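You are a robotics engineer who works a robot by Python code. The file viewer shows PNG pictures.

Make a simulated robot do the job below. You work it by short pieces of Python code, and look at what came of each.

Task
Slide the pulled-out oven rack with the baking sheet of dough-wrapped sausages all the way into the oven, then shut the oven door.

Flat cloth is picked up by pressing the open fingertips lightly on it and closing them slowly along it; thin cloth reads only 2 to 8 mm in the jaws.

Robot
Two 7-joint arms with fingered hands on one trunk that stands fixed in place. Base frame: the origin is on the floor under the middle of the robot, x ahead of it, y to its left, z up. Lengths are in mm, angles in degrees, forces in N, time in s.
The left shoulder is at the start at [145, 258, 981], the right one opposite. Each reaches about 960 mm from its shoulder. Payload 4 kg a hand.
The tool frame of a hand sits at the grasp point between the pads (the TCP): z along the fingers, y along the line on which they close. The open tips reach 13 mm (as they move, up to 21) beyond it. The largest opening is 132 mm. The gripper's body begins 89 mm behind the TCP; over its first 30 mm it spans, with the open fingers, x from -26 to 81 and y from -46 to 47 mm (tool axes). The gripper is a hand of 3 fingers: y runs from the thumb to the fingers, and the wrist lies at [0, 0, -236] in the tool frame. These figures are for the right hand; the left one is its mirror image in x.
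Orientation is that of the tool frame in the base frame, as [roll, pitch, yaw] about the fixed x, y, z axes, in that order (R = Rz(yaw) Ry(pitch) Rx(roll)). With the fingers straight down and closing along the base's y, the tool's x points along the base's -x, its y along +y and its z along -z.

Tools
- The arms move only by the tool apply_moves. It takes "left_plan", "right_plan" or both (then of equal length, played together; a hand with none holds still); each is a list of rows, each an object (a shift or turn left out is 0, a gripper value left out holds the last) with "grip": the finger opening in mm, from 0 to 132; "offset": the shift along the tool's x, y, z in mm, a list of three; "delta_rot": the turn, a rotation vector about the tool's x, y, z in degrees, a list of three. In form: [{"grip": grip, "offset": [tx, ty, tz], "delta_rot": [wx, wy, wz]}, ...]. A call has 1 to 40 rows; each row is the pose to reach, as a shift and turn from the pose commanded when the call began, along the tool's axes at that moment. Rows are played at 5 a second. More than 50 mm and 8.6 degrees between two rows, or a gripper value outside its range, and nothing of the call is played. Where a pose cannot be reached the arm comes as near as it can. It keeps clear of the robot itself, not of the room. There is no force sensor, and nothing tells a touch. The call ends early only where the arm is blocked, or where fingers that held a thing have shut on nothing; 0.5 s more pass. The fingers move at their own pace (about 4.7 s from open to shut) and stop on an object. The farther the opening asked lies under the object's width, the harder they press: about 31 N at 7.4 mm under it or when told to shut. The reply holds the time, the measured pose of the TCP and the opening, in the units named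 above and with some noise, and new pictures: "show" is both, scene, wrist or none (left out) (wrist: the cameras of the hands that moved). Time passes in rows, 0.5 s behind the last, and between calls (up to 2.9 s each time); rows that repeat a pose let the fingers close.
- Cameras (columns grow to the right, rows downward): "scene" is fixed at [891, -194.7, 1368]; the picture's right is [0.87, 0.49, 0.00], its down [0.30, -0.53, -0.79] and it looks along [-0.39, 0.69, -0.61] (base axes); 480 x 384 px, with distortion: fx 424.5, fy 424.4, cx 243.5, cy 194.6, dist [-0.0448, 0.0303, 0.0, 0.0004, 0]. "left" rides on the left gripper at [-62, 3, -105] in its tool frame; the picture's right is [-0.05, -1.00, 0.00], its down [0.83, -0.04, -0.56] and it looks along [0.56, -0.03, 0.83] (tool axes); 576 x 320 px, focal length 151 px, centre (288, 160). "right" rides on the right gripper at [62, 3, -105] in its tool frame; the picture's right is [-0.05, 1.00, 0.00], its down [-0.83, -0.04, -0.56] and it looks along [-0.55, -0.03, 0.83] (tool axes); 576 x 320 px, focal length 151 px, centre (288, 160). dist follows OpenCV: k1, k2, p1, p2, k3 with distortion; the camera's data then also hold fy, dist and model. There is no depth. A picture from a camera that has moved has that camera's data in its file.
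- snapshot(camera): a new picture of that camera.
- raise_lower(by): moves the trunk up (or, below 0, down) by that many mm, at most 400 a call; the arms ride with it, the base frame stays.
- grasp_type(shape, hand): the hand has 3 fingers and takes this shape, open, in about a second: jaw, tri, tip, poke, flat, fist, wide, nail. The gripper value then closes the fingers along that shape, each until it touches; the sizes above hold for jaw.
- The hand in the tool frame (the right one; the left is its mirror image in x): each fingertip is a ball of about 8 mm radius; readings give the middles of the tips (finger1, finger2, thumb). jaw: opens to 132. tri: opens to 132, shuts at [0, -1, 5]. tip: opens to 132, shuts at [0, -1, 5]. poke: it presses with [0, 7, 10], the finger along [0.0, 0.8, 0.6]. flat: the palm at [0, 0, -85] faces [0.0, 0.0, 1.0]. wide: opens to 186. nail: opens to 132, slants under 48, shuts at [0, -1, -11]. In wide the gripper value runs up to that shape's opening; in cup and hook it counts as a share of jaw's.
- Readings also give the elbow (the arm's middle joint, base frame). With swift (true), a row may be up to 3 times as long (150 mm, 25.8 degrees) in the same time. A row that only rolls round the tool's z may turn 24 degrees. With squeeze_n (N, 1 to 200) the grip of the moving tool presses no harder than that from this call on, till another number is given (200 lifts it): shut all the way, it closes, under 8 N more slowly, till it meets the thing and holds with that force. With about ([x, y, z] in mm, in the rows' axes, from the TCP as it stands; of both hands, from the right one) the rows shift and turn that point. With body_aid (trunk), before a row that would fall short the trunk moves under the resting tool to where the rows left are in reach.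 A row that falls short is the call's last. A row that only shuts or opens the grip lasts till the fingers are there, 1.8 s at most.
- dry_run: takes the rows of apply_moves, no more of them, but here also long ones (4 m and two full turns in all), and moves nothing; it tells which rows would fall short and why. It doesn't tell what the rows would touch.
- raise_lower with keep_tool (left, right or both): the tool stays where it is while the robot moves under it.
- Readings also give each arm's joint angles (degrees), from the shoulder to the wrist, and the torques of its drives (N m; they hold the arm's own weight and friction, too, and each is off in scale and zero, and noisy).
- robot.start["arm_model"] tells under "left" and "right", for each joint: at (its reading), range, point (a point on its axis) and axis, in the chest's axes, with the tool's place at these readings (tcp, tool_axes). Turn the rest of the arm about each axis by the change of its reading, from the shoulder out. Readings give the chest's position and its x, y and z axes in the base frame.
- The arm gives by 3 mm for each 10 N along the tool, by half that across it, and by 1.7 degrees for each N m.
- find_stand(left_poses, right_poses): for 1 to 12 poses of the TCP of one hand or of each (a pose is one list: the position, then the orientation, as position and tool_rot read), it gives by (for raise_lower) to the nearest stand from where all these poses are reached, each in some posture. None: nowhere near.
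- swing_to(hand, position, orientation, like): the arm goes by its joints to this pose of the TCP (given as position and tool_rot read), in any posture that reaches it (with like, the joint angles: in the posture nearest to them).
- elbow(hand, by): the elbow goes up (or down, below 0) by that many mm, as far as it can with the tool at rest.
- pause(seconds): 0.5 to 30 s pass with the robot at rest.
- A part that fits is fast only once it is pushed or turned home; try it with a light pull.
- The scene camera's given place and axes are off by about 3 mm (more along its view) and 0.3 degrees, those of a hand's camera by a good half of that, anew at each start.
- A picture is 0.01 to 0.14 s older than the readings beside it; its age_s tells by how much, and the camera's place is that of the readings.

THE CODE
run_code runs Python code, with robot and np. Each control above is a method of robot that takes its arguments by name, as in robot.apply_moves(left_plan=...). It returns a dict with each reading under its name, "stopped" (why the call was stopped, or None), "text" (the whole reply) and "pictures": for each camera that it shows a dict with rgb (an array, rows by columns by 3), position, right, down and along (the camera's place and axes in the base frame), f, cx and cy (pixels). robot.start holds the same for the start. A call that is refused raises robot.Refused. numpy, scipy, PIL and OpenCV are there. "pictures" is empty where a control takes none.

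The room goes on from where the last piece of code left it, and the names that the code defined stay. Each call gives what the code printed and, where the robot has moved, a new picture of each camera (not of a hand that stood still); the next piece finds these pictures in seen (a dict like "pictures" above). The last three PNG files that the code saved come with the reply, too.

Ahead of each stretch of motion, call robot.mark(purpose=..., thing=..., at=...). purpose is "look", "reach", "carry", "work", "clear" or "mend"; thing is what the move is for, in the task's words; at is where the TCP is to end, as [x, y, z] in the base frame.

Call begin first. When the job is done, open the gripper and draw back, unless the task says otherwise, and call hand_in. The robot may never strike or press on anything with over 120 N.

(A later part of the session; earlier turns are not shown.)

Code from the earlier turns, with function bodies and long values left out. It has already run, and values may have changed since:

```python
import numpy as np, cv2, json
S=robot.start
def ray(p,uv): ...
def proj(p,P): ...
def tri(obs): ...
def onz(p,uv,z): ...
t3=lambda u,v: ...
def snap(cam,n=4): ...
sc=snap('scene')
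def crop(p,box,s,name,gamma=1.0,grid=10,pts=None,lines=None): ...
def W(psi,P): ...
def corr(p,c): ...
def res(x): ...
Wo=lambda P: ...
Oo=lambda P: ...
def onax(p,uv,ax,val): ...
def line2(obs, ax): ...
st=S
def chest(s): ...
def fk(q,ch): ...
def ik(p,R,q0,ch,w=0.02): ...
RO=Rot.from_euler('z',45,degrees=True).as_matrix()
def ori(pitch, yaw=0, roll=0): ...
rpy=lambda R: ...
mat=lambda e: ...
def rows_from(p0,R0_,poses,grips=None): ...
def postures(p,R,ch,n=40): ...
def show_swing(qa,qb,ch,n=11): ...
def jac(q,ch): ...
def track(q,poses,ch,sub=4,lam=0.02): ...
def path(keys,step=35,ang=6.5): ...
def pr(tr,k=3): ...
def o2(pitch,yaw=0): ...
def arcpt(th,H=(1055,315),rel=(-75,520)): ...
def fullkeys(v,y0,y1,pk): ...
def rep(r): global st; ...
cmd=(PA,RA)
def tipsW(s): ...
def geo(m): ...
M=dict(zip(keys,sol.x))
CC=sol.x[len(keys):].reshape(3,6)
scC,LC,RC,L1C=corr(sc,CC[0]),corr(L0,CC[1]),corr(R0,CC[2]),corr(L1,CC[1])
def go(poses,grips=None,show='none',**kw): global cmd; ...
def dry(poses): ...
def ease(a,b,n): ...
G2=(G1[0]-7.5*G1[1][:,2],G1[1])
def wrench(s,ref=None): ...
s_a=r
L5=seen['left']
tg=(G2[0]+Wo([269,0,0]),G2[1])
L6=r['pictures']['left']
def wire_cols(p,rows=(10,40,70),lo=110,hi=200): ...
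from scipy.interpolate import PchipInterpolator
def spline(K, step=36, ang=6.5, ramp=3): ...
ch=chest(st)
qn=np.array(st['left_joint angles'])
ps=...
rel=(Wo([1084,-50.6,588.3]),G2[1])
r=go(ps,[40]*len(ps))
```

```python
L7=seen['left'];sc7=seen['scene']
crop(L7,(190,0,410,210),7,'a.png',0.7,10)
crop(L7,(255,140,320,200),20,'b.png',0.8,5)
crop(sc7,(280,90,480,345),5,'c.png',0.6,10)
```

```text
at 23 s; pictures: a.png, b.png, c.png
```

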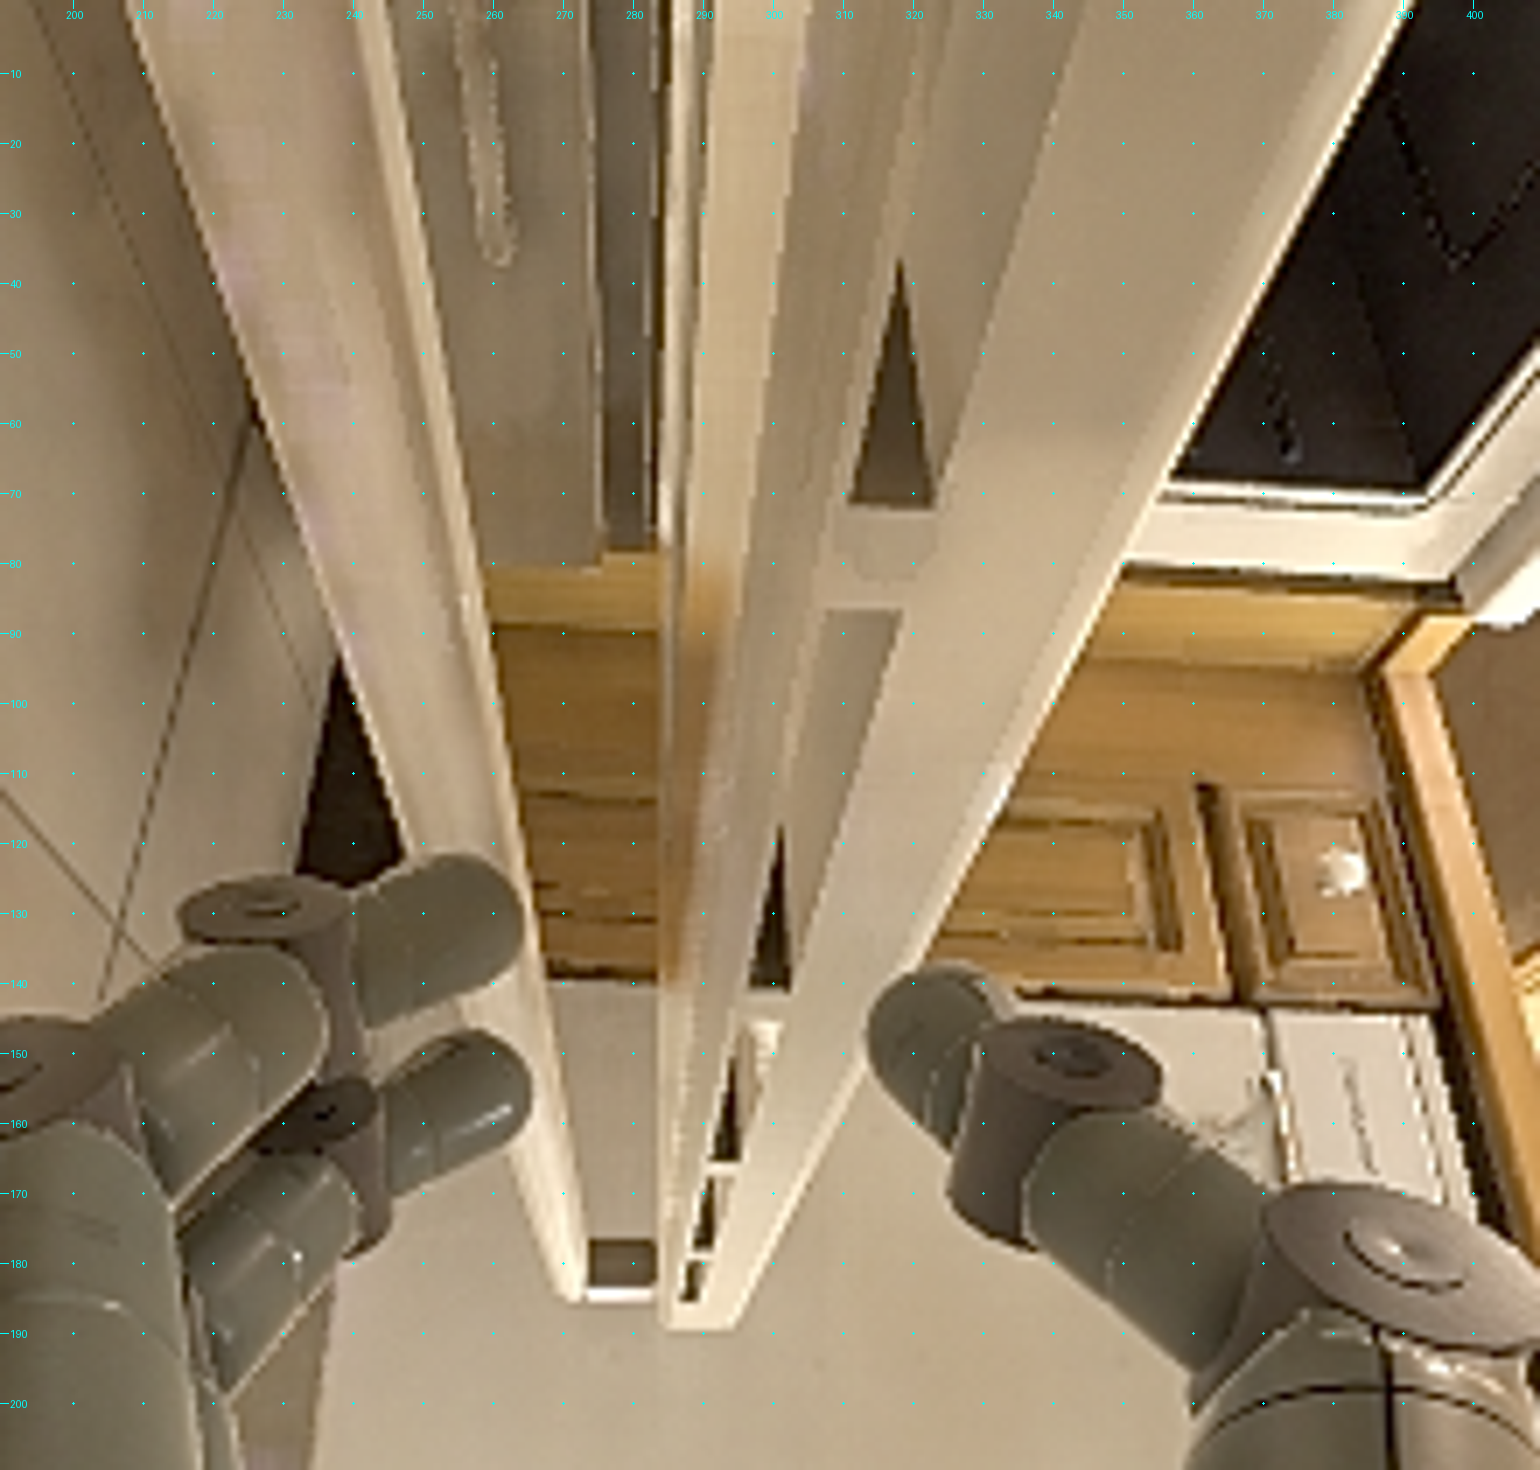

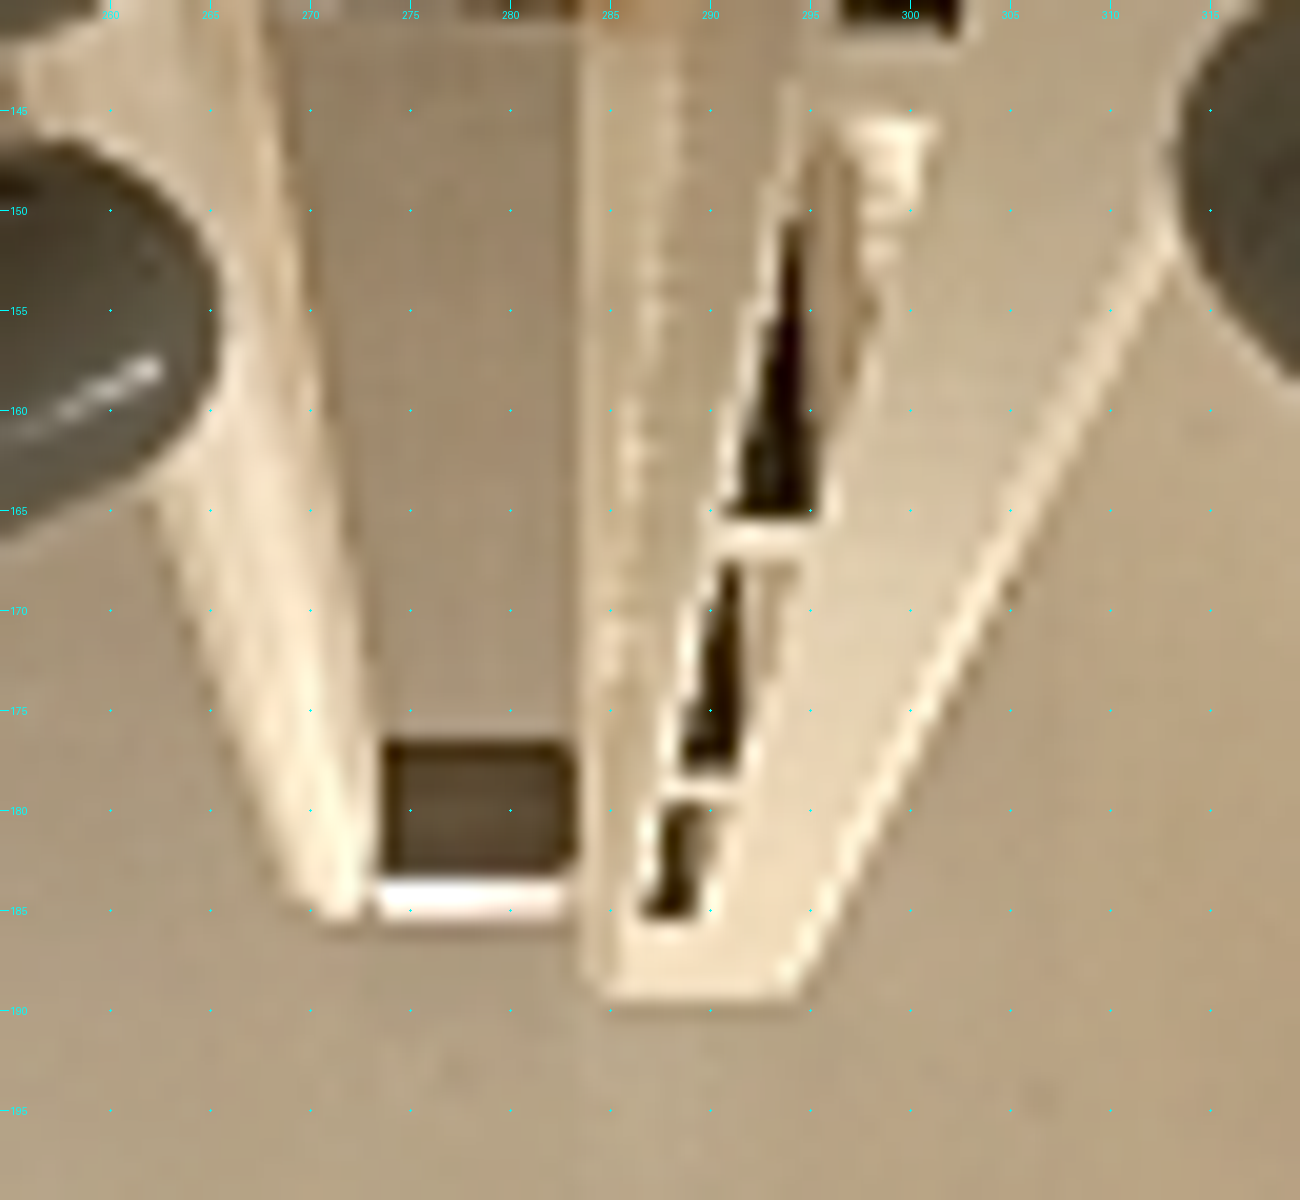

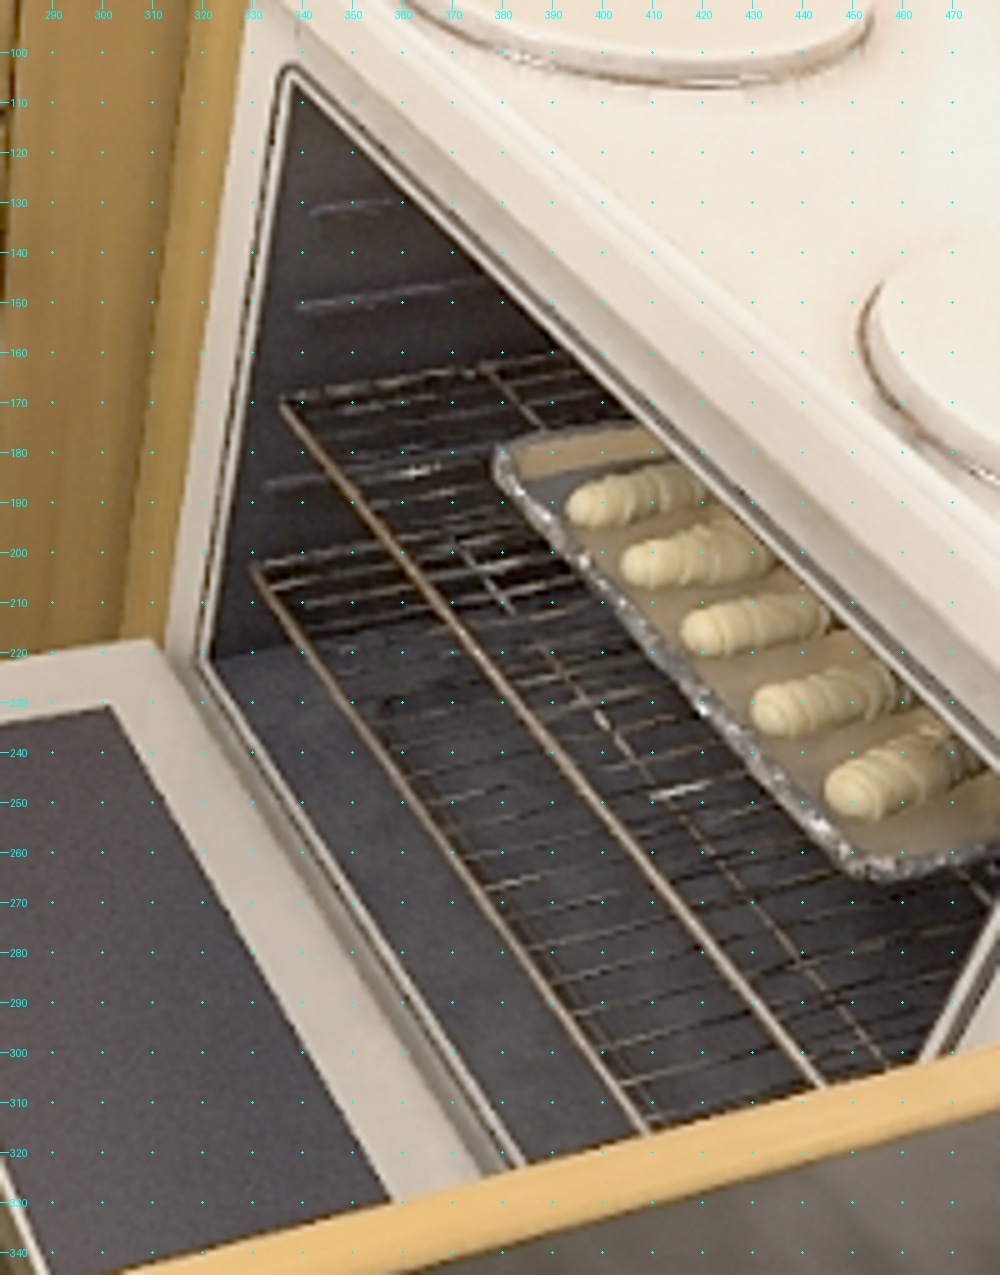

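```python
for c in (np.zeros(6),CC[1]):
    a=corr(L7,c);print('cam',Oo(a['position']))
    for nm,uv in[('top',(391.7,0)),('top',(350,79)),('top end',(294.5,189)),('bot',(285,0)),('bot',(283.5,150)),('bot end',(284,189))]:print(nm,onax(a,uv,0,492.5))
    for nm,uv in[('h lo',(207.5,0)),('h lo',(247,120)),('h up',(245,0)),('h up',(263.5,110))]:print(nm,[onax(a,uv,0,u) for u in(510,530)])
    for nm,uv in[('post front',(278,185.5)),('post mid',(278,183.3)),('post back',(278,176.5)),('h end',(271.5,185.5)),('hend lo',(268.7,183.5)),('post lo',(273.5,183.3))]:print(nm,[onax(a,uv,1,v) for v in(-360,-390,-420)])
    print('cooktop underside',onax(a,(398,84),1,-430))
print('door rear corner',onax(scC,(310,217.5),2,324),onax(scC,(375,326),2,324))
print('racks',onax(scC,(444.3,306.3),2,584.5),onax(scC,(409.5,316),2,443))
```

```text
cam [394.9 139.4 297.8]
top [492.5 102.2 345.3]
top [492.5  58.8 344.1]
top end [ 492.5 -390.7  339.9]
bot [492.5  99.4 295. ]
bot [492.5 -70.8 296.7]
bot end [ 492.5 -398.5  303.2]
h lo [array([510. ,  89.9, 250.2]), array([530. ,  81.3, 242. ])]
h lo [array([510. , -23.3, 249. ]), array([530. , -51.6, 240.5])]
h up [array([510. ,  91. , 271.8]), array([530. ,  82.6, 267.3])]
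h up [array([510. ,  -2.5, 272.1]), array([530. , -27.2, 267.6])]
post front [array([ 496.3, -360. ,  282.4]), array([ 502.4, -390. ,  281.5]), array([ 508.5, -420. ,  280.6])]
post mid [array([ 503.7, -360. ,  282. ]), array([ 510.2, -390. ,  281.1]), array([ 516.8, -420. ,  280.1])]
post back [array([ 527. , -360. ,  280.7]), array([ 535. , -390. ,  279.7]), array([ 542.9, -420. ,  278.7])]
h end [array([ 495.5, -360. ,  260.9]), array([ 501.5, -390. ,  258.7]), array([ 507.6, -420. ,  256.5])]
hend lo [array([ 501.8, -360. ,  251.2]), array([ 508.2, -390. ,  248.4]), array([ 514.6, -420. ,  245.6])]
post lo [array([ 503.1, -360. ,  267. ]), array([ 509.6, -390. ,  265.2]), array([ 516.1, -420. ,  263.4])]
cooktop underside [1069.  -430.   877.2]
cam [392.2 139.4 293. ]
top [492.5 101.7 343. ]
top [492.5  57.  342.1]
top end [ 492.5 -400.6  341.4]
bot [492.5  98.6 291.2]
bot [492.5 -75.4 294.5]
bot end [ 492.5 -407.3  304. ]
h lo [array([510. ,  88.7, 245.8]), array([530. ,  80.1, 237.8])]
h lo [array([510. , -26.3, 245.6]), array([530. , -54.5, 237.5])]
h up [array([510. ,  90.1, 267.7]), array([530. ,  81.7, 263.4])]
h up [array([510. ,  -5.2, 268.9]), array([530. , -29.7, 264.8])]
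post front [array([ 494.8, -360. ,  282.7]), array([ 500.9, -390. ,  282.1]), array([ 507.1, -420. ,  281.5])]
post mid [array([ 502.2, -360. ,  282.4]), array([ 508.8, -390. ,  281.7]), array([ 515.4, -420. ,  281.1])]
post back [array([ 525.5, -360. ,  281.3]), array([ 533.5, -390. ,  280.6]), array([ 541.5, -420. ,  279.9])]
h end [array([ 494. , -360. ,  261.2]), array([ 500.2, -390. ,  259.3]), array([ 506.3, -420. ,  257.4])]
hend lo [array([ 500.4, -360. ,  251.6]), array([ 506.9, -390. ,  249.1]), array([ 513.4, -420. ,  246.6])]
post lo [array([ 501.6, -360. ,  267.4]), array([ 508.2, -390. ,  265.9]), array([ 514.8, -420. ,  264.3])]
cooktop underside [1071.  -430.   889.1]
door rear corner [1055.4  321.9  324. ] [1051.7 -169.9  324. ]
racks [1088.9 -315.4  584.5] [1089.8 -235.4  443. ]
at 23 s; pictures: none, as the robot has not moved
```

```python
def tool_pt(p,s,uv,x):
    o,d=ray(p,uv);R=mat(s['left_tool_rot']);o=R.T@(o-np.array(s['left_position']));d=R.T@d;return o+d*(x-o[0])/d[0]
for g,f,t in[(132,[(180,129.7),(165,156.5)],[(391.5,153),(401,182)]),(40,[(228.5,129.3),(188,153)],[(342,150.3),(390.5,178)]),(29,[(233,129.5),(194.5,151)],[(336.5,150),(384,176.7)]),(11,[(251,128.7),(211,149.7)],[(319,150.3),(368.3,173)])]:
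    print(g,[tool_pt(L7,st,uv,x) for uv,x in zip(f,(-22,-24))],[tool_pt(L7,st,uv,x) for uv,x in zip(t,(-11,-13))])
# cross-check on the right hand in the scene picture
Rr=mat(S['right_tool_rot']);pr_=np.array(S['right_position'])
for uv,x in[((101.5,293),-11),((104.5,268),-13),((175,228),-22),((169,216),-24),((107,232),-5),((152,208),-18)]:
    o,d=ray(sc,uv);o=Rr.T@(o-pr_);d=Rr.T@d;print(uv,o+d*(x-o[0])/d[0])
```

```text
132 [array([-22. ,  69.7, -16. ]), array([-24. ,  55.9, -49.3])] [array([-11. , -71.8, -13.3]), array([-13. , -56.4, -46.8])]
40 [array([-22. ,  41. , -11.6]), array([-24. ,  48. , -45.7])] [array([-11. , -36.6, -12.8]), array([-13. , -52.6, -43.9])]
29 [array([-22. ,  38.1, -11.5]), array([-24. ,  46. , -43.7])] [array([-11. , -32.7, -12.7]), array([-13. , -49.6, -43.1])]
11 [array([-22. ,  27. ,  -8.7]), array([-24. ,  39.2, -41.8])] [array([-11. , -20.1, -14.3]), array([-13. , -42.3, -40.4])]
(101.5, 293) [-11.  -70.6 -19.5]
(104.5, 268) [-13.  -57.8 -53.9]
(175, 228) [-22.   67.7 -25.1]
(169, 216) [-24.   56.4 -57. ]
(107, 232) [ -5. -35. -91.]
(152, 208) [-18.   32.8 -85.5]
at 23 s; pictures: none, as the robot has not moved
```

```python
H=np.array([1054.7,312.]);HC=np.array([-73.3,535.8]);HA=np.array([10.5,15.])
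def Dm(th):
    a=np.radians(90-th);return np.array([[np.cos(a),-np.sin(a)],[np.sin(a),np.cos(a)]])
FING=np.array([[34,-90,12],[56,-50,11],[70,-17,9.5],[74.5,5.4,8]])
def hand_pts():
    out=[]
    for a,b in zip(FING[:-1],FING[1:]):
        for t in np.linspace(0,1,9):
            y,z,r_=a+(b-a)*t;out+=[(-12,y,z,r_,0),(12,y,z,r_,0),(0,-y,z,r_,1)]
    out+=[(x,y,-95,10,1) for x in(-18,18) for y in(-30,0,30)]+[(-68,0,-105,16,1)]
    return np.array(out)
HP=hand_pts()
def clear(P,R,th):
    X=Oo(P+HP[:,:3]@R.T)[:,[0,2]];D=(X-H)@Dm(th)
    box=lambda X,lo,hi:np.linalg.norm(np.maximum(0,np.maximum(np.array(lo)-X,X-np.array(hi))),axis=1)
    dd=box(D,(-38,0),(12.3,563))-HP[:,3]
    dh=box(D,HC-[0,4.5],HC+[0,4.5])-10.5-HP[:,3]
    dc=box(X,(1026,875),(1700,916))-HP[:,3]
    return dict(door=round(dd.min(),1),fing=round(dh[HP[:,4]==0].min(),1),other=round(dh[HP[:,4]==1].min(),1),top=round(dc.min(),1))
def door_pose(th,pitch,yaw,v,zf=-7,gap=0):
    R=o2(pitch,yaw);Ro=RO.T@R
    F=np.array([0,np.interp(zf,FING[:,1],FING[:,0]),zf])
    n=(Ro@np.array([0,-0.98,0.2]))[[0,2]];n/=np.linalg.norm(n)
    nd=n@Dm(th)
    c=HC-np.array([0,4.5*np.clip(nd[1]/0.5,-1,1)])-nd*(10.5+8.8+gap)
    w=H+Dm(th)@c
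    return Wo(np.array([w[0],v,w[1]])-Ro@F),R
V=15
pit=PchipInterpolator([2,20,45,70,90],[0,10,23,31,35]);yw=PchipInterpolator([2,15,35,90],[-25,-13,4,4])
arc=lambda th,**k:door_pose(th,float(pit(th)),float(yw(th)),V,**k)
E=arc(2,gap=7)
print(Oo(E[0]),clear(*E,2))
for th in(2,6,10,20,30,45,60,70,80,85,90):print(th,Oo(arc(th)[0]),clear(*arc(th),th))
ps=ease(cmd,E,6)+[arc(th) for th in np.arange(2,91,4)]
dry(ps);pr(track(st['left_joint angles'],ps,chest(st)),2)
```

```text
[516.9  12.  303.6] {'door': np.float64(12.6), 'fing': np.float64(3.9), 'other': np.float64(50.5), 'top': np.float64(699.9)}
2 [518.2  12.  310.5] {'door': np.float64(18.1), 'fing': np.float64(-2.9), 'other': np.float64(53.8), 'top': np.float64(694.2)}
6 [518.1  12.5 348.1] {'door': np.float64(19.1), 'fing': np.float64(-2.3), 'other': np.float64(58.6), 'top': np.float64(666.4)}
10 [520.6  12.9 385.7] {'door': np.float64(20.0), 'fing': np.float64(-1.8), 'other': np.float64(61.3), 'top': np.float64(637.8)}
20 [538.2  14.  478.2] {'door': np.float64(22.1), 'fing': np.float64(-0.9), 'other': np.float64(66.7), 'top': np.float64(562.7)}
30 [571.7  15.3 566.5] {'door': np.float64(24.3), 'fing': np.float64(-0.2), 'other': np.float64(68.5), 'top': np.float64(482.8)}
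45 [648.8  15.5 685.5] {'door': np.float64(27.3), 'fing': np.float64(-0.6), 'other': np.float64(66.7), 'top': np.float64(356.5)}
60 [752.8  15.5 782. ] {'door': np.float64(32.3), 'fing': np.float64(-0.7), 'other': np.float64(65.6), 'top': np.float64(227.1)}
70 [834.   15.5 830.4] {'door': np.float64(38.0), 'fing': np.float64(-0.4), 'other': np.float64(65.0), 'top': np.float64(141.0)}
80 [922.   15.5 865.2] {'door': np.float64(35.1), 'fing': np.float64(-0.3), 'other': np.float64(65.3), 'top': np.float64(51.3)}
85 [967.8  15.5 877. ] {'door': np.float64(33.6), 'fing': np.float64(-0.3), 'other': np.float64(65.7), 'top': np.float64(15.0)}
90 [1014.4   15.5  885. ] {'door': np.float64(31.9), 'fing': np.float64(-0.3), 'other': np.float64(66.2), 'top': np.float64(18.9)}
every row is in reach
0 [ 14.  25. -81.  32. -88. -97.  -6.] 0 el [328. 197. 665.] wr [255. 162. 300.] tcp [450.  29. 300.]
2 [ 16.  26. -79.  35. -85. -94.  -7.] 0 el [339. 195. 666.] wr [276. 139. 302.] tcp [481.  21. 302.]
4 [ 17.  26. -77.  36. -83. -92.  -9.] 0 el [348. 191. 666.] wr [299. 116. 303.] tcp [512.  13. 303.]
6 [ 17.  28. -76.  40. -82. -92. -10.] 0 el [355. 198. 671.] wr [304. 112. 310.] tcp [518.  12. 311.]
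8 [ 11.  43. -72.  72. -76. -94. -26.] 0 el [394. 263. 717.] wr [296.  84. 403.] tcp [521.  13. 386.]
10 [  7.  52. -68.  95. -68. -97. -37.] 0 el [420. 297. 757.] wr [304.  55. 496.] tcp [533.  14. 460.]
12 [   5.   59.  -62.  114.  -57. -102.  -47.] 0 el [442. 312. 790.] wr [327.  20. 586.] tcp [556.  15. 532.]
14 [   4.   68.  -56.  129.  -45. -105.  -53.] 0 el [474. 320. 834.] wr [365.  -1. 672.] tcp [589.  15. 600.]
16 [   3.   84.  -48.  141.  -30. -103.  -50.] 0 el [520. 317. 921.] wr [412.  -1. 751.] tcp [631.  15. 663.]
18 [ 48.  96. -81. 144. -15. -95. -51.] 15 el [527. 318. 988.] wr [474.  -6. 802.] tcp [690.  12. 709.]
20 [ 129.  107. -139.  144.   -5.  -85.  -76.] 9 el [468. 363. 940.] wr [535.  -4. 874.] tcp [744.  13. 766.]
22 [ 135.  107. -130.  139.   10.  -82.  -88.] 0 el [474. 359. 937.] wr [596.  -1. 930.] tcp [801.  15. 813.]
24 [ 140.  102. -125.  128.   22.  -78.  -95.] 0 el [500. 341. 948.] wr [668.  -1. 971.] tcp [869.  15. 846.]
26 [ 143.   94. -122.  115.   31.  -73. -101.] 0 el [530. 314. 968.] wr [ 744.   -1. 1001.] tcp [940.  15. 870.]
28 [ 143.   85. -122.   99.   38.  -65. -106.] 0 el [561. 278. 994.] wr [ 821.   -1. 1020.] tcp [1014.   15.  885.]
at 23 s; pictures: scene
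```

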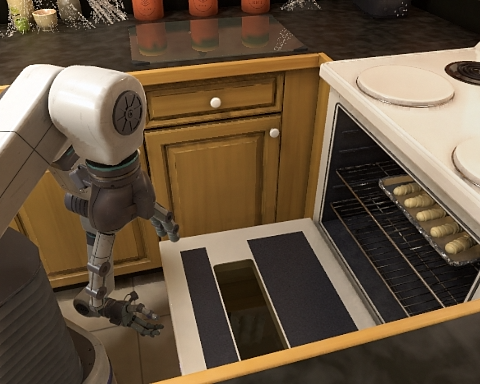

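```python
for V,y0,y1,pp in[(-15,-30,10,[0,10,20,26,30]),(-30,-32,8,[0,10,20,26,30]),(-30,-32,12,[0,10,22,28,30]),(-45,-35,8,[0,10,22,28,30]),(-30,-32,4,[0,10,18,24,30])]:
    pit=PchipInterpolator([2,20,45,70,90],pp);yw=PchipInterpolator([2,15,35,60,90],[y0,y0*.45,y1,y1,0])
    E=arc(2,gap=9);ps=ease(cmd,E,6)+[arc(th) for th in np.arange(2,91,4)]
    print(V,y0,y1,pp);dry(ps);tr=track(st['left_joint angles'],ps,chest(st))
    Q=np.array([t[0] for t in tr]);print(Q.min(0),Q.max(0),'step',np.abs(np.diff(Q,axis=0)).max(),'elv',max(t[2][1] for t in tr),'err',max(t[1] for t in tr),clear(*E,2),clear(*arc(87),87))
```

```text
-15 -30 10 [0, 10, 20, 26, 30]
every row is in reach
[   5.8   24.8  -81.4   32.   -88.1 -110.3  -84.4] [ 26.2 110.2  -3.1 143.5  37.3 -50.   -5.8] step 18.521005799973437 elv 311.0746794724961 err 6.688391961318342e-05 {'door': np.float64(10.3), 'fing': np.float64(4.9), 'other': np.float64(42.1), 'top': np.float64(701.7)} {'door': np.float64(31.3), 'fing': np.float64(-0.2), 'other': np.float64(67.4), 'top': np.float64(21.7)}
-30 -32 8 [0, 10, 20, 26, 30]
every row is in reach
[   3.2   24.8  -81.5   32.   -88.2 -108.8  -83.7] [ 24.5 111.    1.9 142.4  37.7 -51.   -5.8] step 18.43964535974262 elv 308.0852523158554 err 0.015644452037773458 {'door': np.float64(9.9), 'fing': np.float64(4.5), 'other': np.float64(39.1), 'top': np.float64(701.8)} {'door': np.float64(31.4), 'fing': np.float64(-0.1), 'other': np.float64(67.5), 'top': np.float64(21.7)}
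-30 -32 12 [0, 10, 22, 28, 30]
every row is in reach
[  10.    24.8  -81.5   32.   -88.2 -111.6 -116.4] [ 52.7  78.5  -7.3 139.8  21.8 -71.2  -5.8] step 18.290654389157808 elv 301.0995944464678 err 1.0895959880291915e-06 {'door': np.float64(9.9), 'fing': np.float64(4.5), 'other': np.float64(39.1), 'top': np.float64(701.8)} {'door': np.float64(31.4), 'fing': np.float64(-0.2), 'other': np.float64(67.2), 'top': np.float64(21.2)}
-45 -35 8 [0, 10, 22, 28, 30]
every row is in reach
[  11.3   24.9  -81.6   32.   -88.3 -108.5 -116.6] [ 56.7  81.5  -8.6 140.4  20.6 -72.5  -5.8] step 18.27960917598122 elv 301.9047118082296 err 7.023646875473706e-05 {'door': np.float64(5.4), 'fing': np.float64(3.8), 'other': np.float64(34.7), 'top': np.float64(701.9)} {'door': np.float64(31.5), 'fing': np.float64(-0.1), 'other': np.float64(67.5), 'top': np.float64(21.2)}
-30 -32 4 [0, 10, 18, 24, 30]
every row is in reach
[   3.9   24.8  -81.5   32.   -88.2 -106.1  -82.2] [ 27.4 112.7  -0.  143.5  38.1 -49.9  -5.8] step 18.596914202496166 elv 310.1256056853948 err 1.877720881070697e-07 {'door': np.float64(9.9), 'fing': np.float64(4.5), 'other': np.float64(39.1), 'top': np.float64(701.8)} {'door': np.float64(31.3), 'fing': np.float64(-0.1), 'other': np.float64(67.8), 'top': np.float64(22.3)}
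at 23 s; pictures: scene
```

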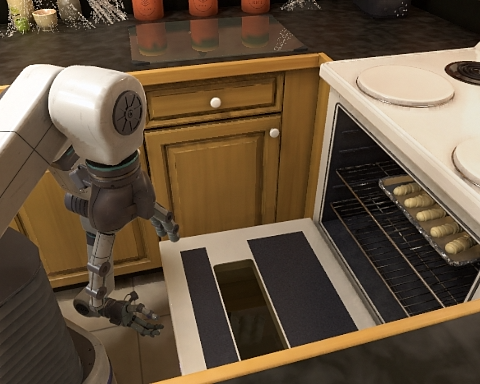

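```python
V=-30;pit=PchipInterpolator([2,20,45,70,90],[0,10,20,26,30]);yw=PchipInterpolator([2,15,35,60,90],[-32,-14,9,9,0])
E=arc(2,gap=10.5);print(Oo(E[0]),clear(*E,2))
robot.mark(purpose='reach',thing='oven door handle',at=E[0].tolist())
mid=(Wo([456,10,299.5]),o2(0,-35))
r=go(path([cmd,mid],step=2.4),[132]*12)
if r['left_gripper_width']<118: r=go([mid],[132])
if r['left_gripper_width']>=118 and not r['stopped']:
    r=go(ease(cmd,E,8),[132]*8)
s_E=r
```

```text
[516.3 -33.7 300.1] {'door': np.float64(8.8), 'fing': np.float64(5.9), 'other': np.float64(38.3), 'top': np.float64(703.0)}
stopped None t 25.5 tcp [455.7   9.8 299.5] pitch/yaw/roll [  0.1 -35.1   0.1] grip 131.7
 q [15.4, 25.8, -81.5, 35.1, -88.6, -95.5, -8.1] tau [-3.08, 6.75, -0.82, -0.06, -0.11, -0.71, -0.15] el [335.9 194.2 663.2]
 tips [[-12.2, 73.7, 4.6], [12.2, 74.4, 5.1], [0.4, -74.7, 3.5]] chest [113.0, 0.7, 997.1] R el [486.1, -260.4, 1009.2] [559.1, 84.5, 932.2]
 cmd [456.   10.  299.5] err [-0.3 -0.2  0. ]
stopped None t 27.4 tcp [515.9 -33.4 301.1] pitch/yaw/roll [ -0.2 -31.9  -0.2] grip 131.7
 q [20.5, 26.4, -79.0, 36.5, -86.7, -89.8, -9.8] tau [-1.01, 5.8, -0.06, 0.13, -0.03, -0.71, -0.1] el [361.  179.7 662.3]
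 tips [[-12.2, 73.7, 4.6], [12.2, 74.4, 5.1], [0.4, -74.7, 3.5]] chest [113.3, 0.7, 997.0] R el [486.1, -260.4, 1009.2] [559.1, 84.4, 932.2]
 cmd [516.3 -33.7 300.1] err [-0.4  0.3  1. ]
at 27 s; pictures: scene, left
```

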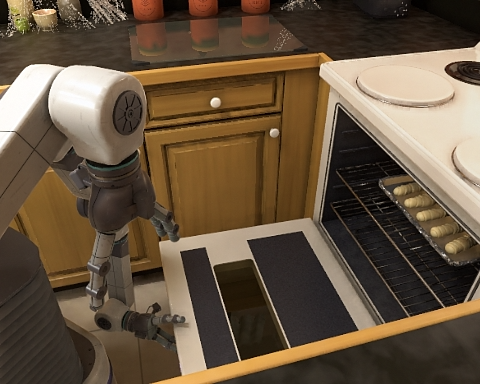

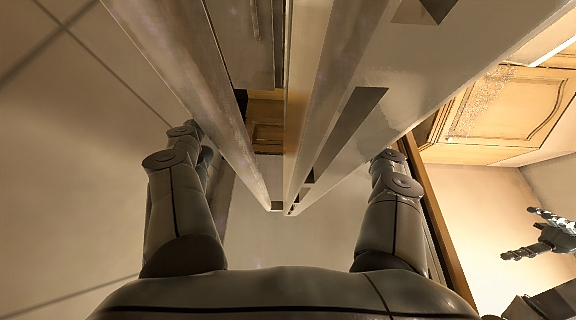

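```python
L8=seen['left'];sc8=seen['scene']
def edge(p,y,lo,hi):
    g=cv2.GaussianBlur(p['rgb'].astype(float),(0,0),0.8)[y];d=np.linalg.norm(np.diff(g,axis=0),axis=1);i=lo+np.argmax(d[lo:hi])
    return (i+0.5+0.5*(d[i-1]-d[i+1])/(d[i-1]-2*d[i]+d[i+1]),y)
e_lo=[edge(L8,y,a,a+16) for y,a in[(20,108),(60,140),(100,172)]];e_up=[edge(L8,y,a,a+10) for y,a in[(110,235),(140,246)]]
print(e_lo,e_up)
for c in (np.zeros(6),CC[1]):
    a,b=corr(L7,c),corr(L8,c);print(Oo(b['position']))
    print('lo',line2([(a,(207.5,0)),(a,(247,120))]+[(b,e) for e in e_lo],1))
    print('up',line2([(a,(245,0)),(a,(263.5,110))]+[(b,e) for e in e_up],1))
    print('top',line2([(a,(391.7,0)),(a,(350,79)),(b,edge(L8,110,425,445)),(b,edge(L8,90,455,475))],1))
crop(L8,(90,0,440,230),4,'a.png',0.6,10)
```

```text
[(np.float64(114.68390778909321), 20), (np.float64(146.24181973542932), 60), (np.float64(180.33360970968417), 100)] [(np.float64(239.49296836346417), 110), (np.float64(249.57280264893083), 140)]
[459.9  74.4 297.4]
lo (array([511.5, 249. ]), array([-0.6,  0.6,  0.2,  0.3, -0.5]))
up (array([528. , 267.9]), array([ 0.2, -0.2, -0.1,  0.1]))
top (array([495.7, 346.2]), array([-0.6,  0.6, -0. ,  0. ]))
[457.2  74.2 292.6]
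lo (array([507.1, 246.9]), array([-0.1,  0.1,  0.3,  0.3, -0.6]))
up (array([522.5, 265.7]), array([ 0.7, -0.6,  0. , -0.1]))
top (array([493.5, 343. ]), array([-0.4,  0.4, -0. ,  0. ]))
at 27 s; pictures: a.png
```

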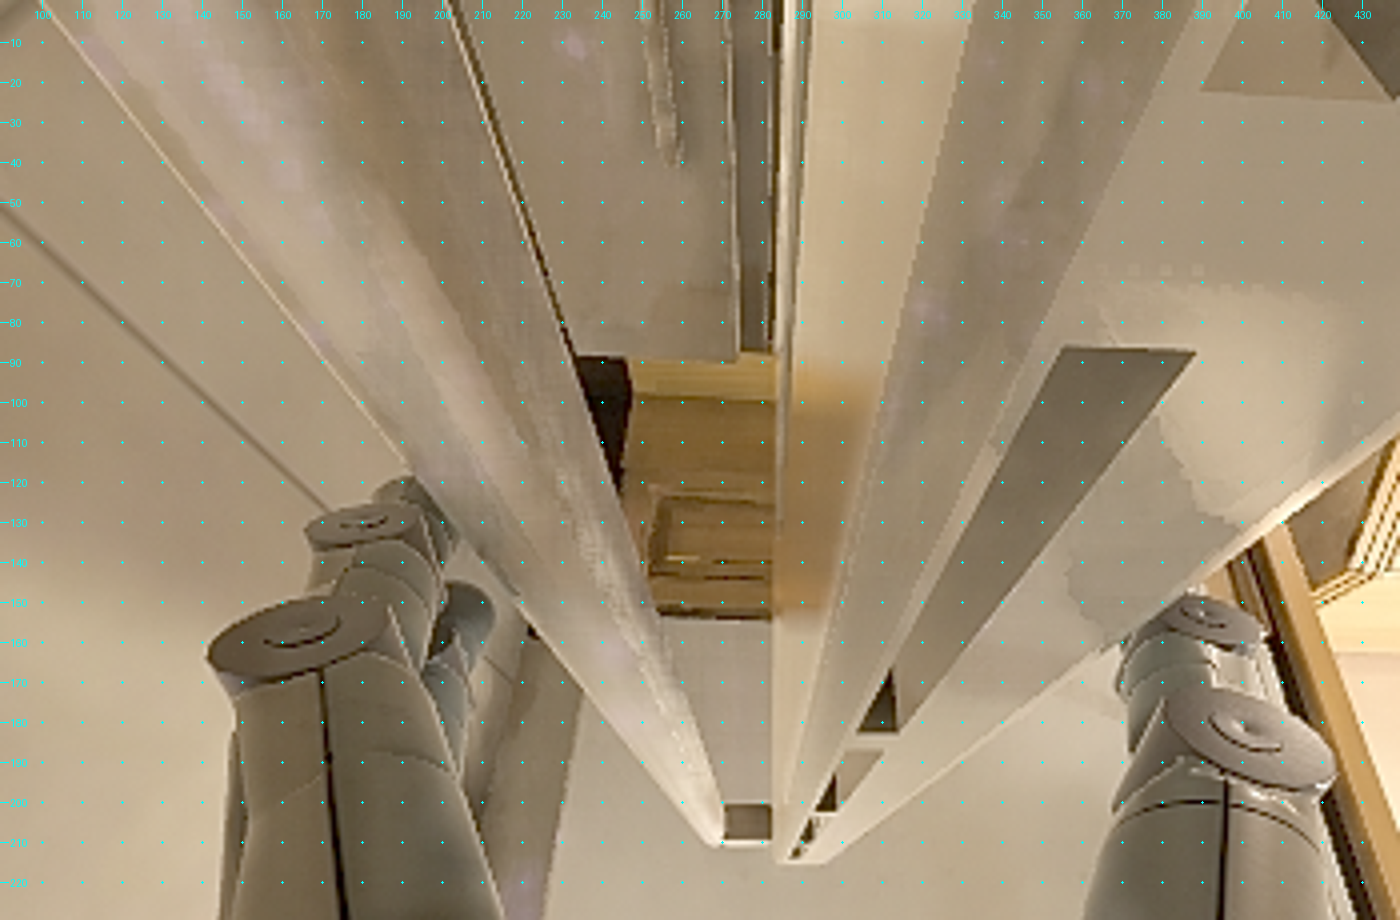

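```python
def ths(a,b,rate=2.4,ramp=3):
    n=int(np.ceil((b-a)/rate))+ramp
    w=np.minimum(1,np.minimum(np.arange(1,n+1),np.arange(n,0,-1))/(ramp+1));return a+np.cumsum(w)/w.sum()*(b-a)
ps=[arc(2,gap=5)]+[arc(t) for t in ths(2,25)]
robot.mark(purpose='work',thing='oven door',at=arc(90)[0].tolist())
if dry(ps): r=go(ps);s_25=r
```

```text
every row is in reach
stopped None t 30.6 tcp [549.8 -27.9 519.3] pitch/yaw/roll [13.1  0.5  0.3] grip 132.0
 q [10.1, 50.7, -63.9, 109.9, -57.6, -103.6, -52.6] tau [5.81, 10.07, 7.53, 7.16, -3.94, -2.25, -0.1] el [426.1 285.4 749.1]
 tips [[-12.2, 73.7, 4.6], [12.2, 74.4, 5.1], [0.4, -74.7, 3.5]] chest [113.5, 1.9, 995.6] R el [486.1, -260.4, 1009.2] [559.2, 84.8, 932.2]
 cmd [552.7 -29.9 523.1] err [-2.8  2.1 -3.8]
at 31 s; pictures: scene, left
```

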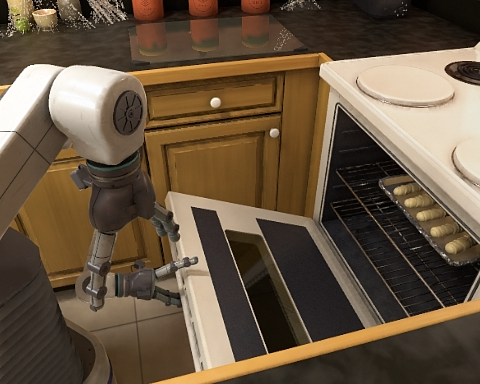

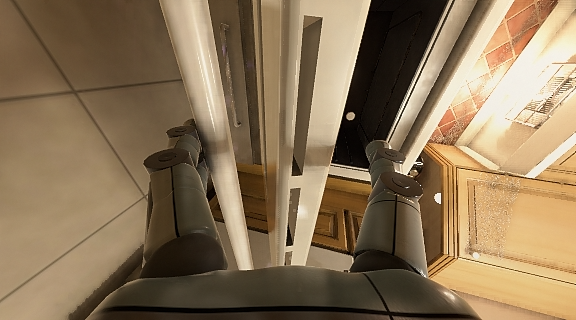

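```python
L9=seen['left'];sc9=seen['scene']
def door_lines(th):
    f=lambda a,b,v:Wo(np.insert(H+Dm(th)@np.array([a,b]),1,v))
    L=[(f(12.3,563,-430),f(12.3,563,327),'lime'),(f(12.3,0,327),f(12.3,563,327),'lime'),(f(-38,563,-430),f(-38,563,327),'yellow'),(f(*HC,-400),f(*HC,297),'red')]
    for k in('u1','u2','u3','u4'):
        b=563-(M[k]-M['ue']);L.append((f(12.3,b,-360),f(12.3,b,260),'lime'))
    return L
crop(corr(sc9,CC[0]),(140,170,400,384),5,'a.png',0.7,10,lines=door_lines(24.5))
crop(L9,(120,0,440,280),4,'b.png',0.7,10,lines=door_lines(24.5))
ps=[arc(t) for t in ths(25,66)]
dry(ps);pr(track(st['left_joint angles'],ps,chest(st)),2)
```

```text
every row is in reach
0 [  11.   51.  -63.  110.  -57. -104.  -53.] 0 el [429. 283. 747.] wr [324. -36. 580.] tcp [555. -30. 528.]
2 [  11.   52.  -61.  115.  -53. -107.  -58.] 0 el [434. 283. 751.] wr [336. -50. 609.] tcp [565. -29. 553.]
4 [  12.   54.  -57.  122.  -48. -110.  -63.] 0 el [446. 285. 761.] wr [358. -64. 655.] tcp [583. -29. 592.]
6 [  12.   58.  -53.  129.  -43. -110.  -67.] 0 el [463. 292. 781.] wr [382. -66. 699.] tcp [605. -29. 629.]
8 [  12.   63.  -48.  134.  -36. -110.  -69.] 0 el [481. 298. 806.] wr [409. -66. 741.] tcp [630. -29. 665.]
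10 [  13.   68.  -41.  138.  -28. -109.  -71.] 0 el [499. 302. 835.] wr [438. -66. 780.] tcp [657. -29. 698.]
12 [  13.   74.  -34.  141.  -19. -107.  -71.] 0 el [515. 305. 869.] wr [469. -66. 816.] tcp [686. -29. 730.]
14 [  11.   81.  -25.  142.   -8. -104.  -70.] 0 el [530. 307. 911.] wr [503. -66. 849.] tcp [718. -29. 759.]
16 [ 11.  95. -20. 141.   6. -98. -63.] 0 el [548. 296. 995.] wr [538. -66. 880.] tcp [752. -29. 785.]
18 [ 18. 101. -23. 139.  13. -92. -63.] 0 el [ 546.  293. 1031.] wr [571. -65. 904.] tcp [783. -29. 806.]
20 [ 21. 102. -23. 138.  16. -89. -64.] 0 el [ 544.  293. 1039.] wr [585. -64. 914.] tcp [797. -29. 814.]
at 31 s; pictures: scene, a.png, b.png
```

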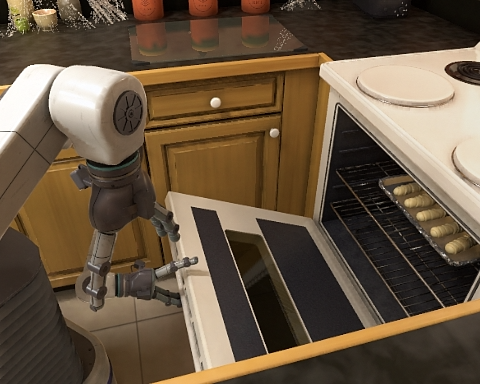

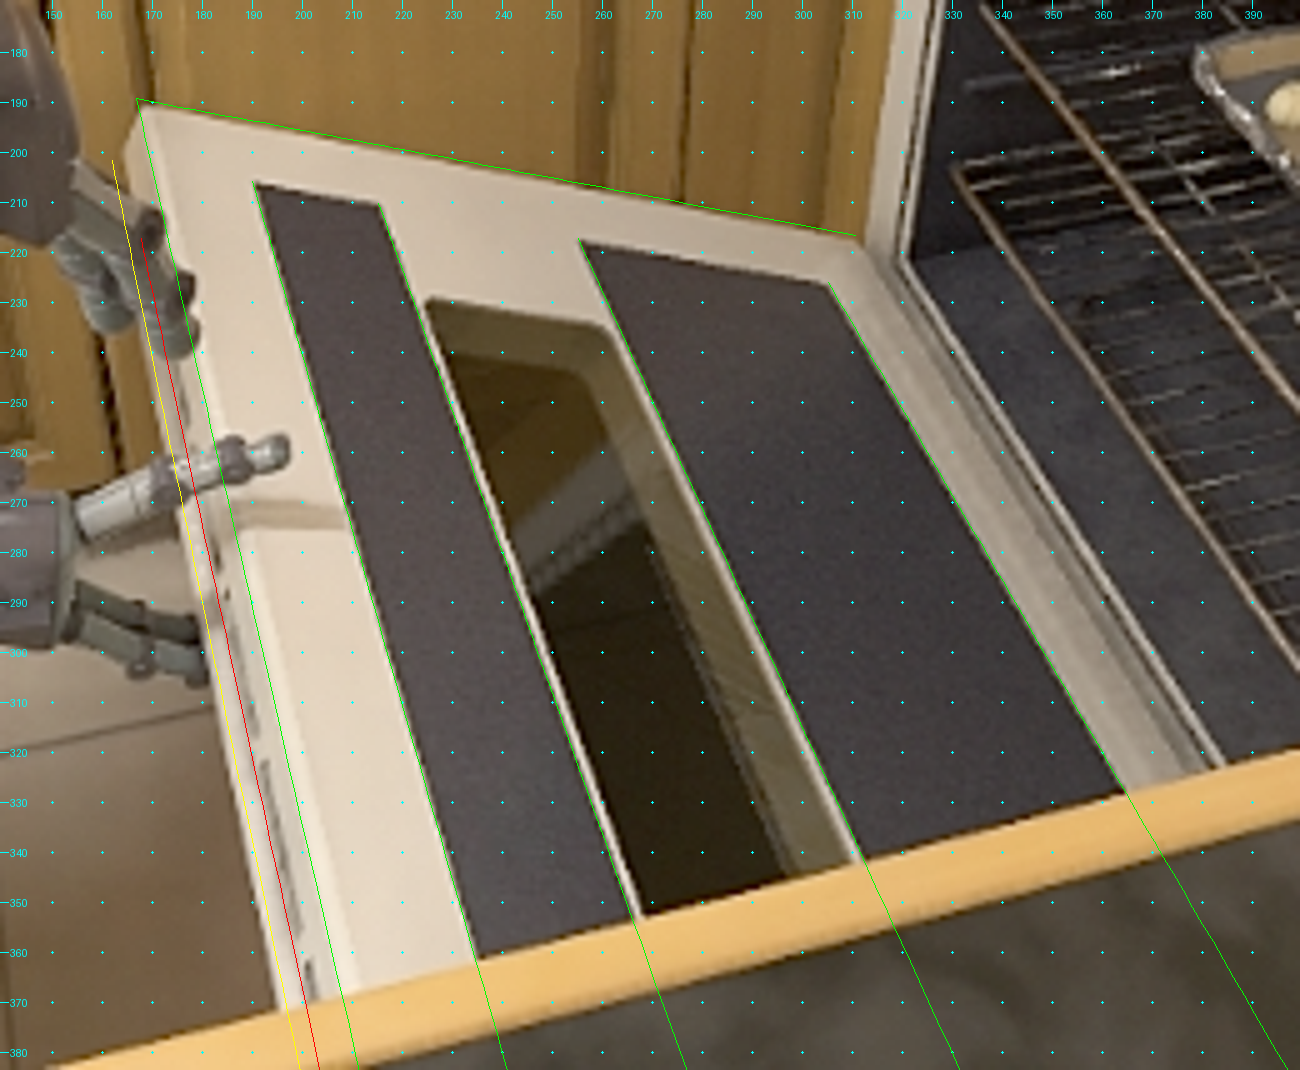

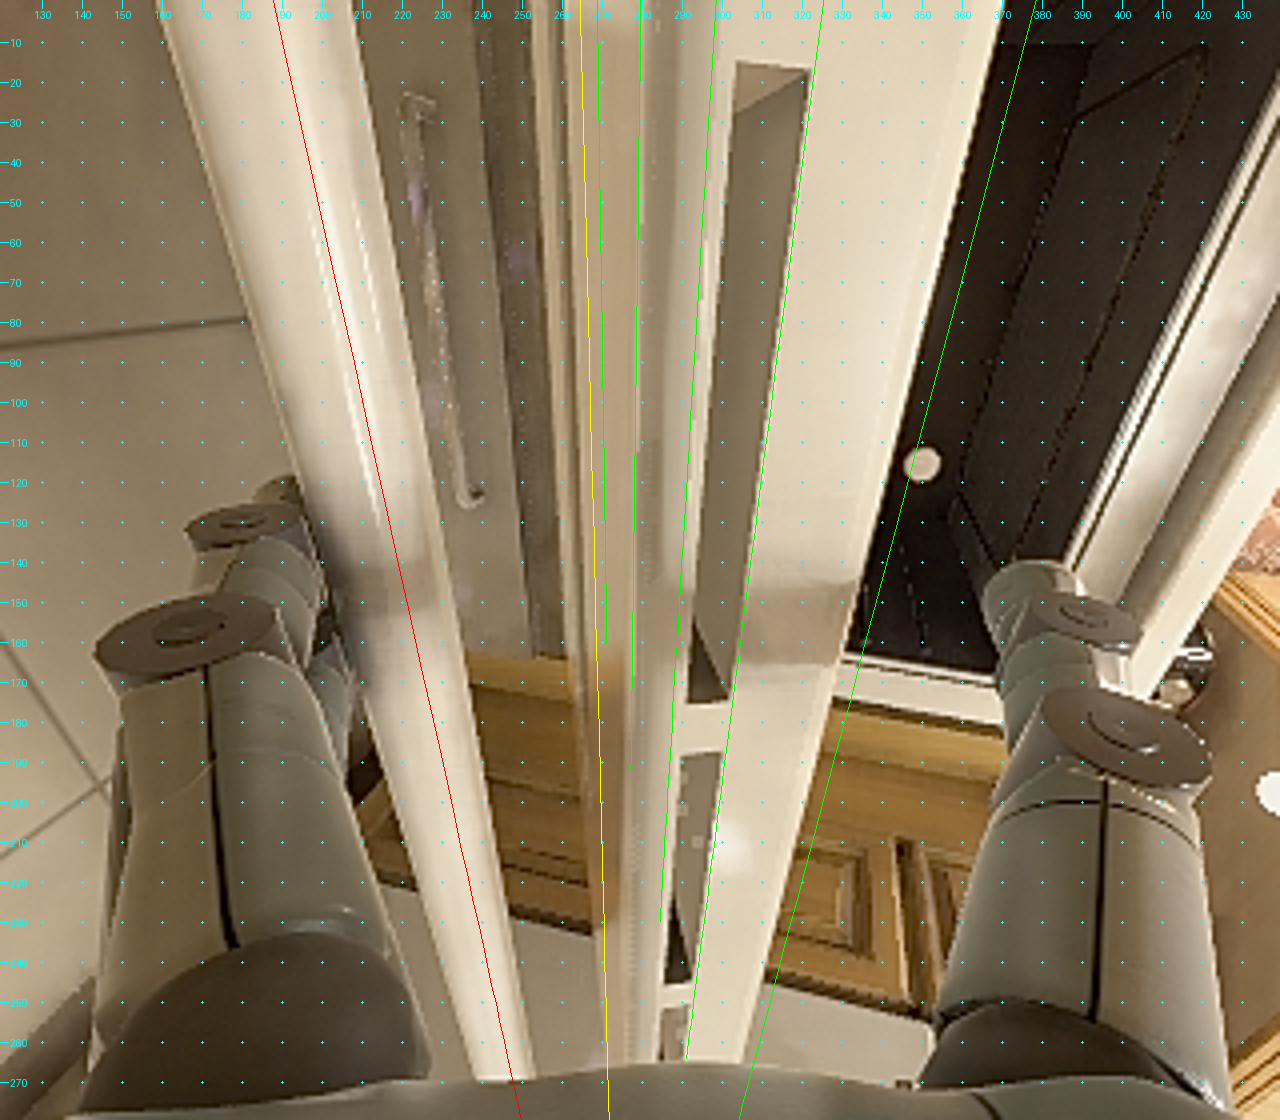

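```python
robot.mark(purpose='work',thing='oven door',at=arc(90)[0].tolist())
r=go(ps,show='both');s_66=r
L10=r['pictures']['left'];sc10=r['pictures']['scene']
crop(corr(sc10,CC[0]),(140,60,440,384),4,'a.png',0.7,10,lines=door_lines(65.5))
crop(L10,(90,0,440,280),4,'b.png',0.7,10,lines=door_lines(65.5))
```

```text
stopped None t 35.3 tcp [791.3 -28.6 816.2] pitch/yaw/roll [26.4  8.4  0.4] grip 131.6
 q [15.2, 54.9, -1.9, 134.6, -9.0, -98.4, -107.6] tau [8.01, 14.9, 10.57, 1.8, -2.41, 1.47, 0.07] el [479.8 277.7 780.6]
 tips [[-11.7, 72.0, 5.5], [12.2, 74.4, 5.1], [0.4, -74.7, 3.5]] chest [112.9, 0.6, 996.6] R el [486.1, -260.4, 1009.2] [559.0, 84.2, 932.1]
 cmd [797.  -29.  814.4] err [-5.6  0.3  1.8]
at 35 s; pictures: scene, left, a.png, b.png
```

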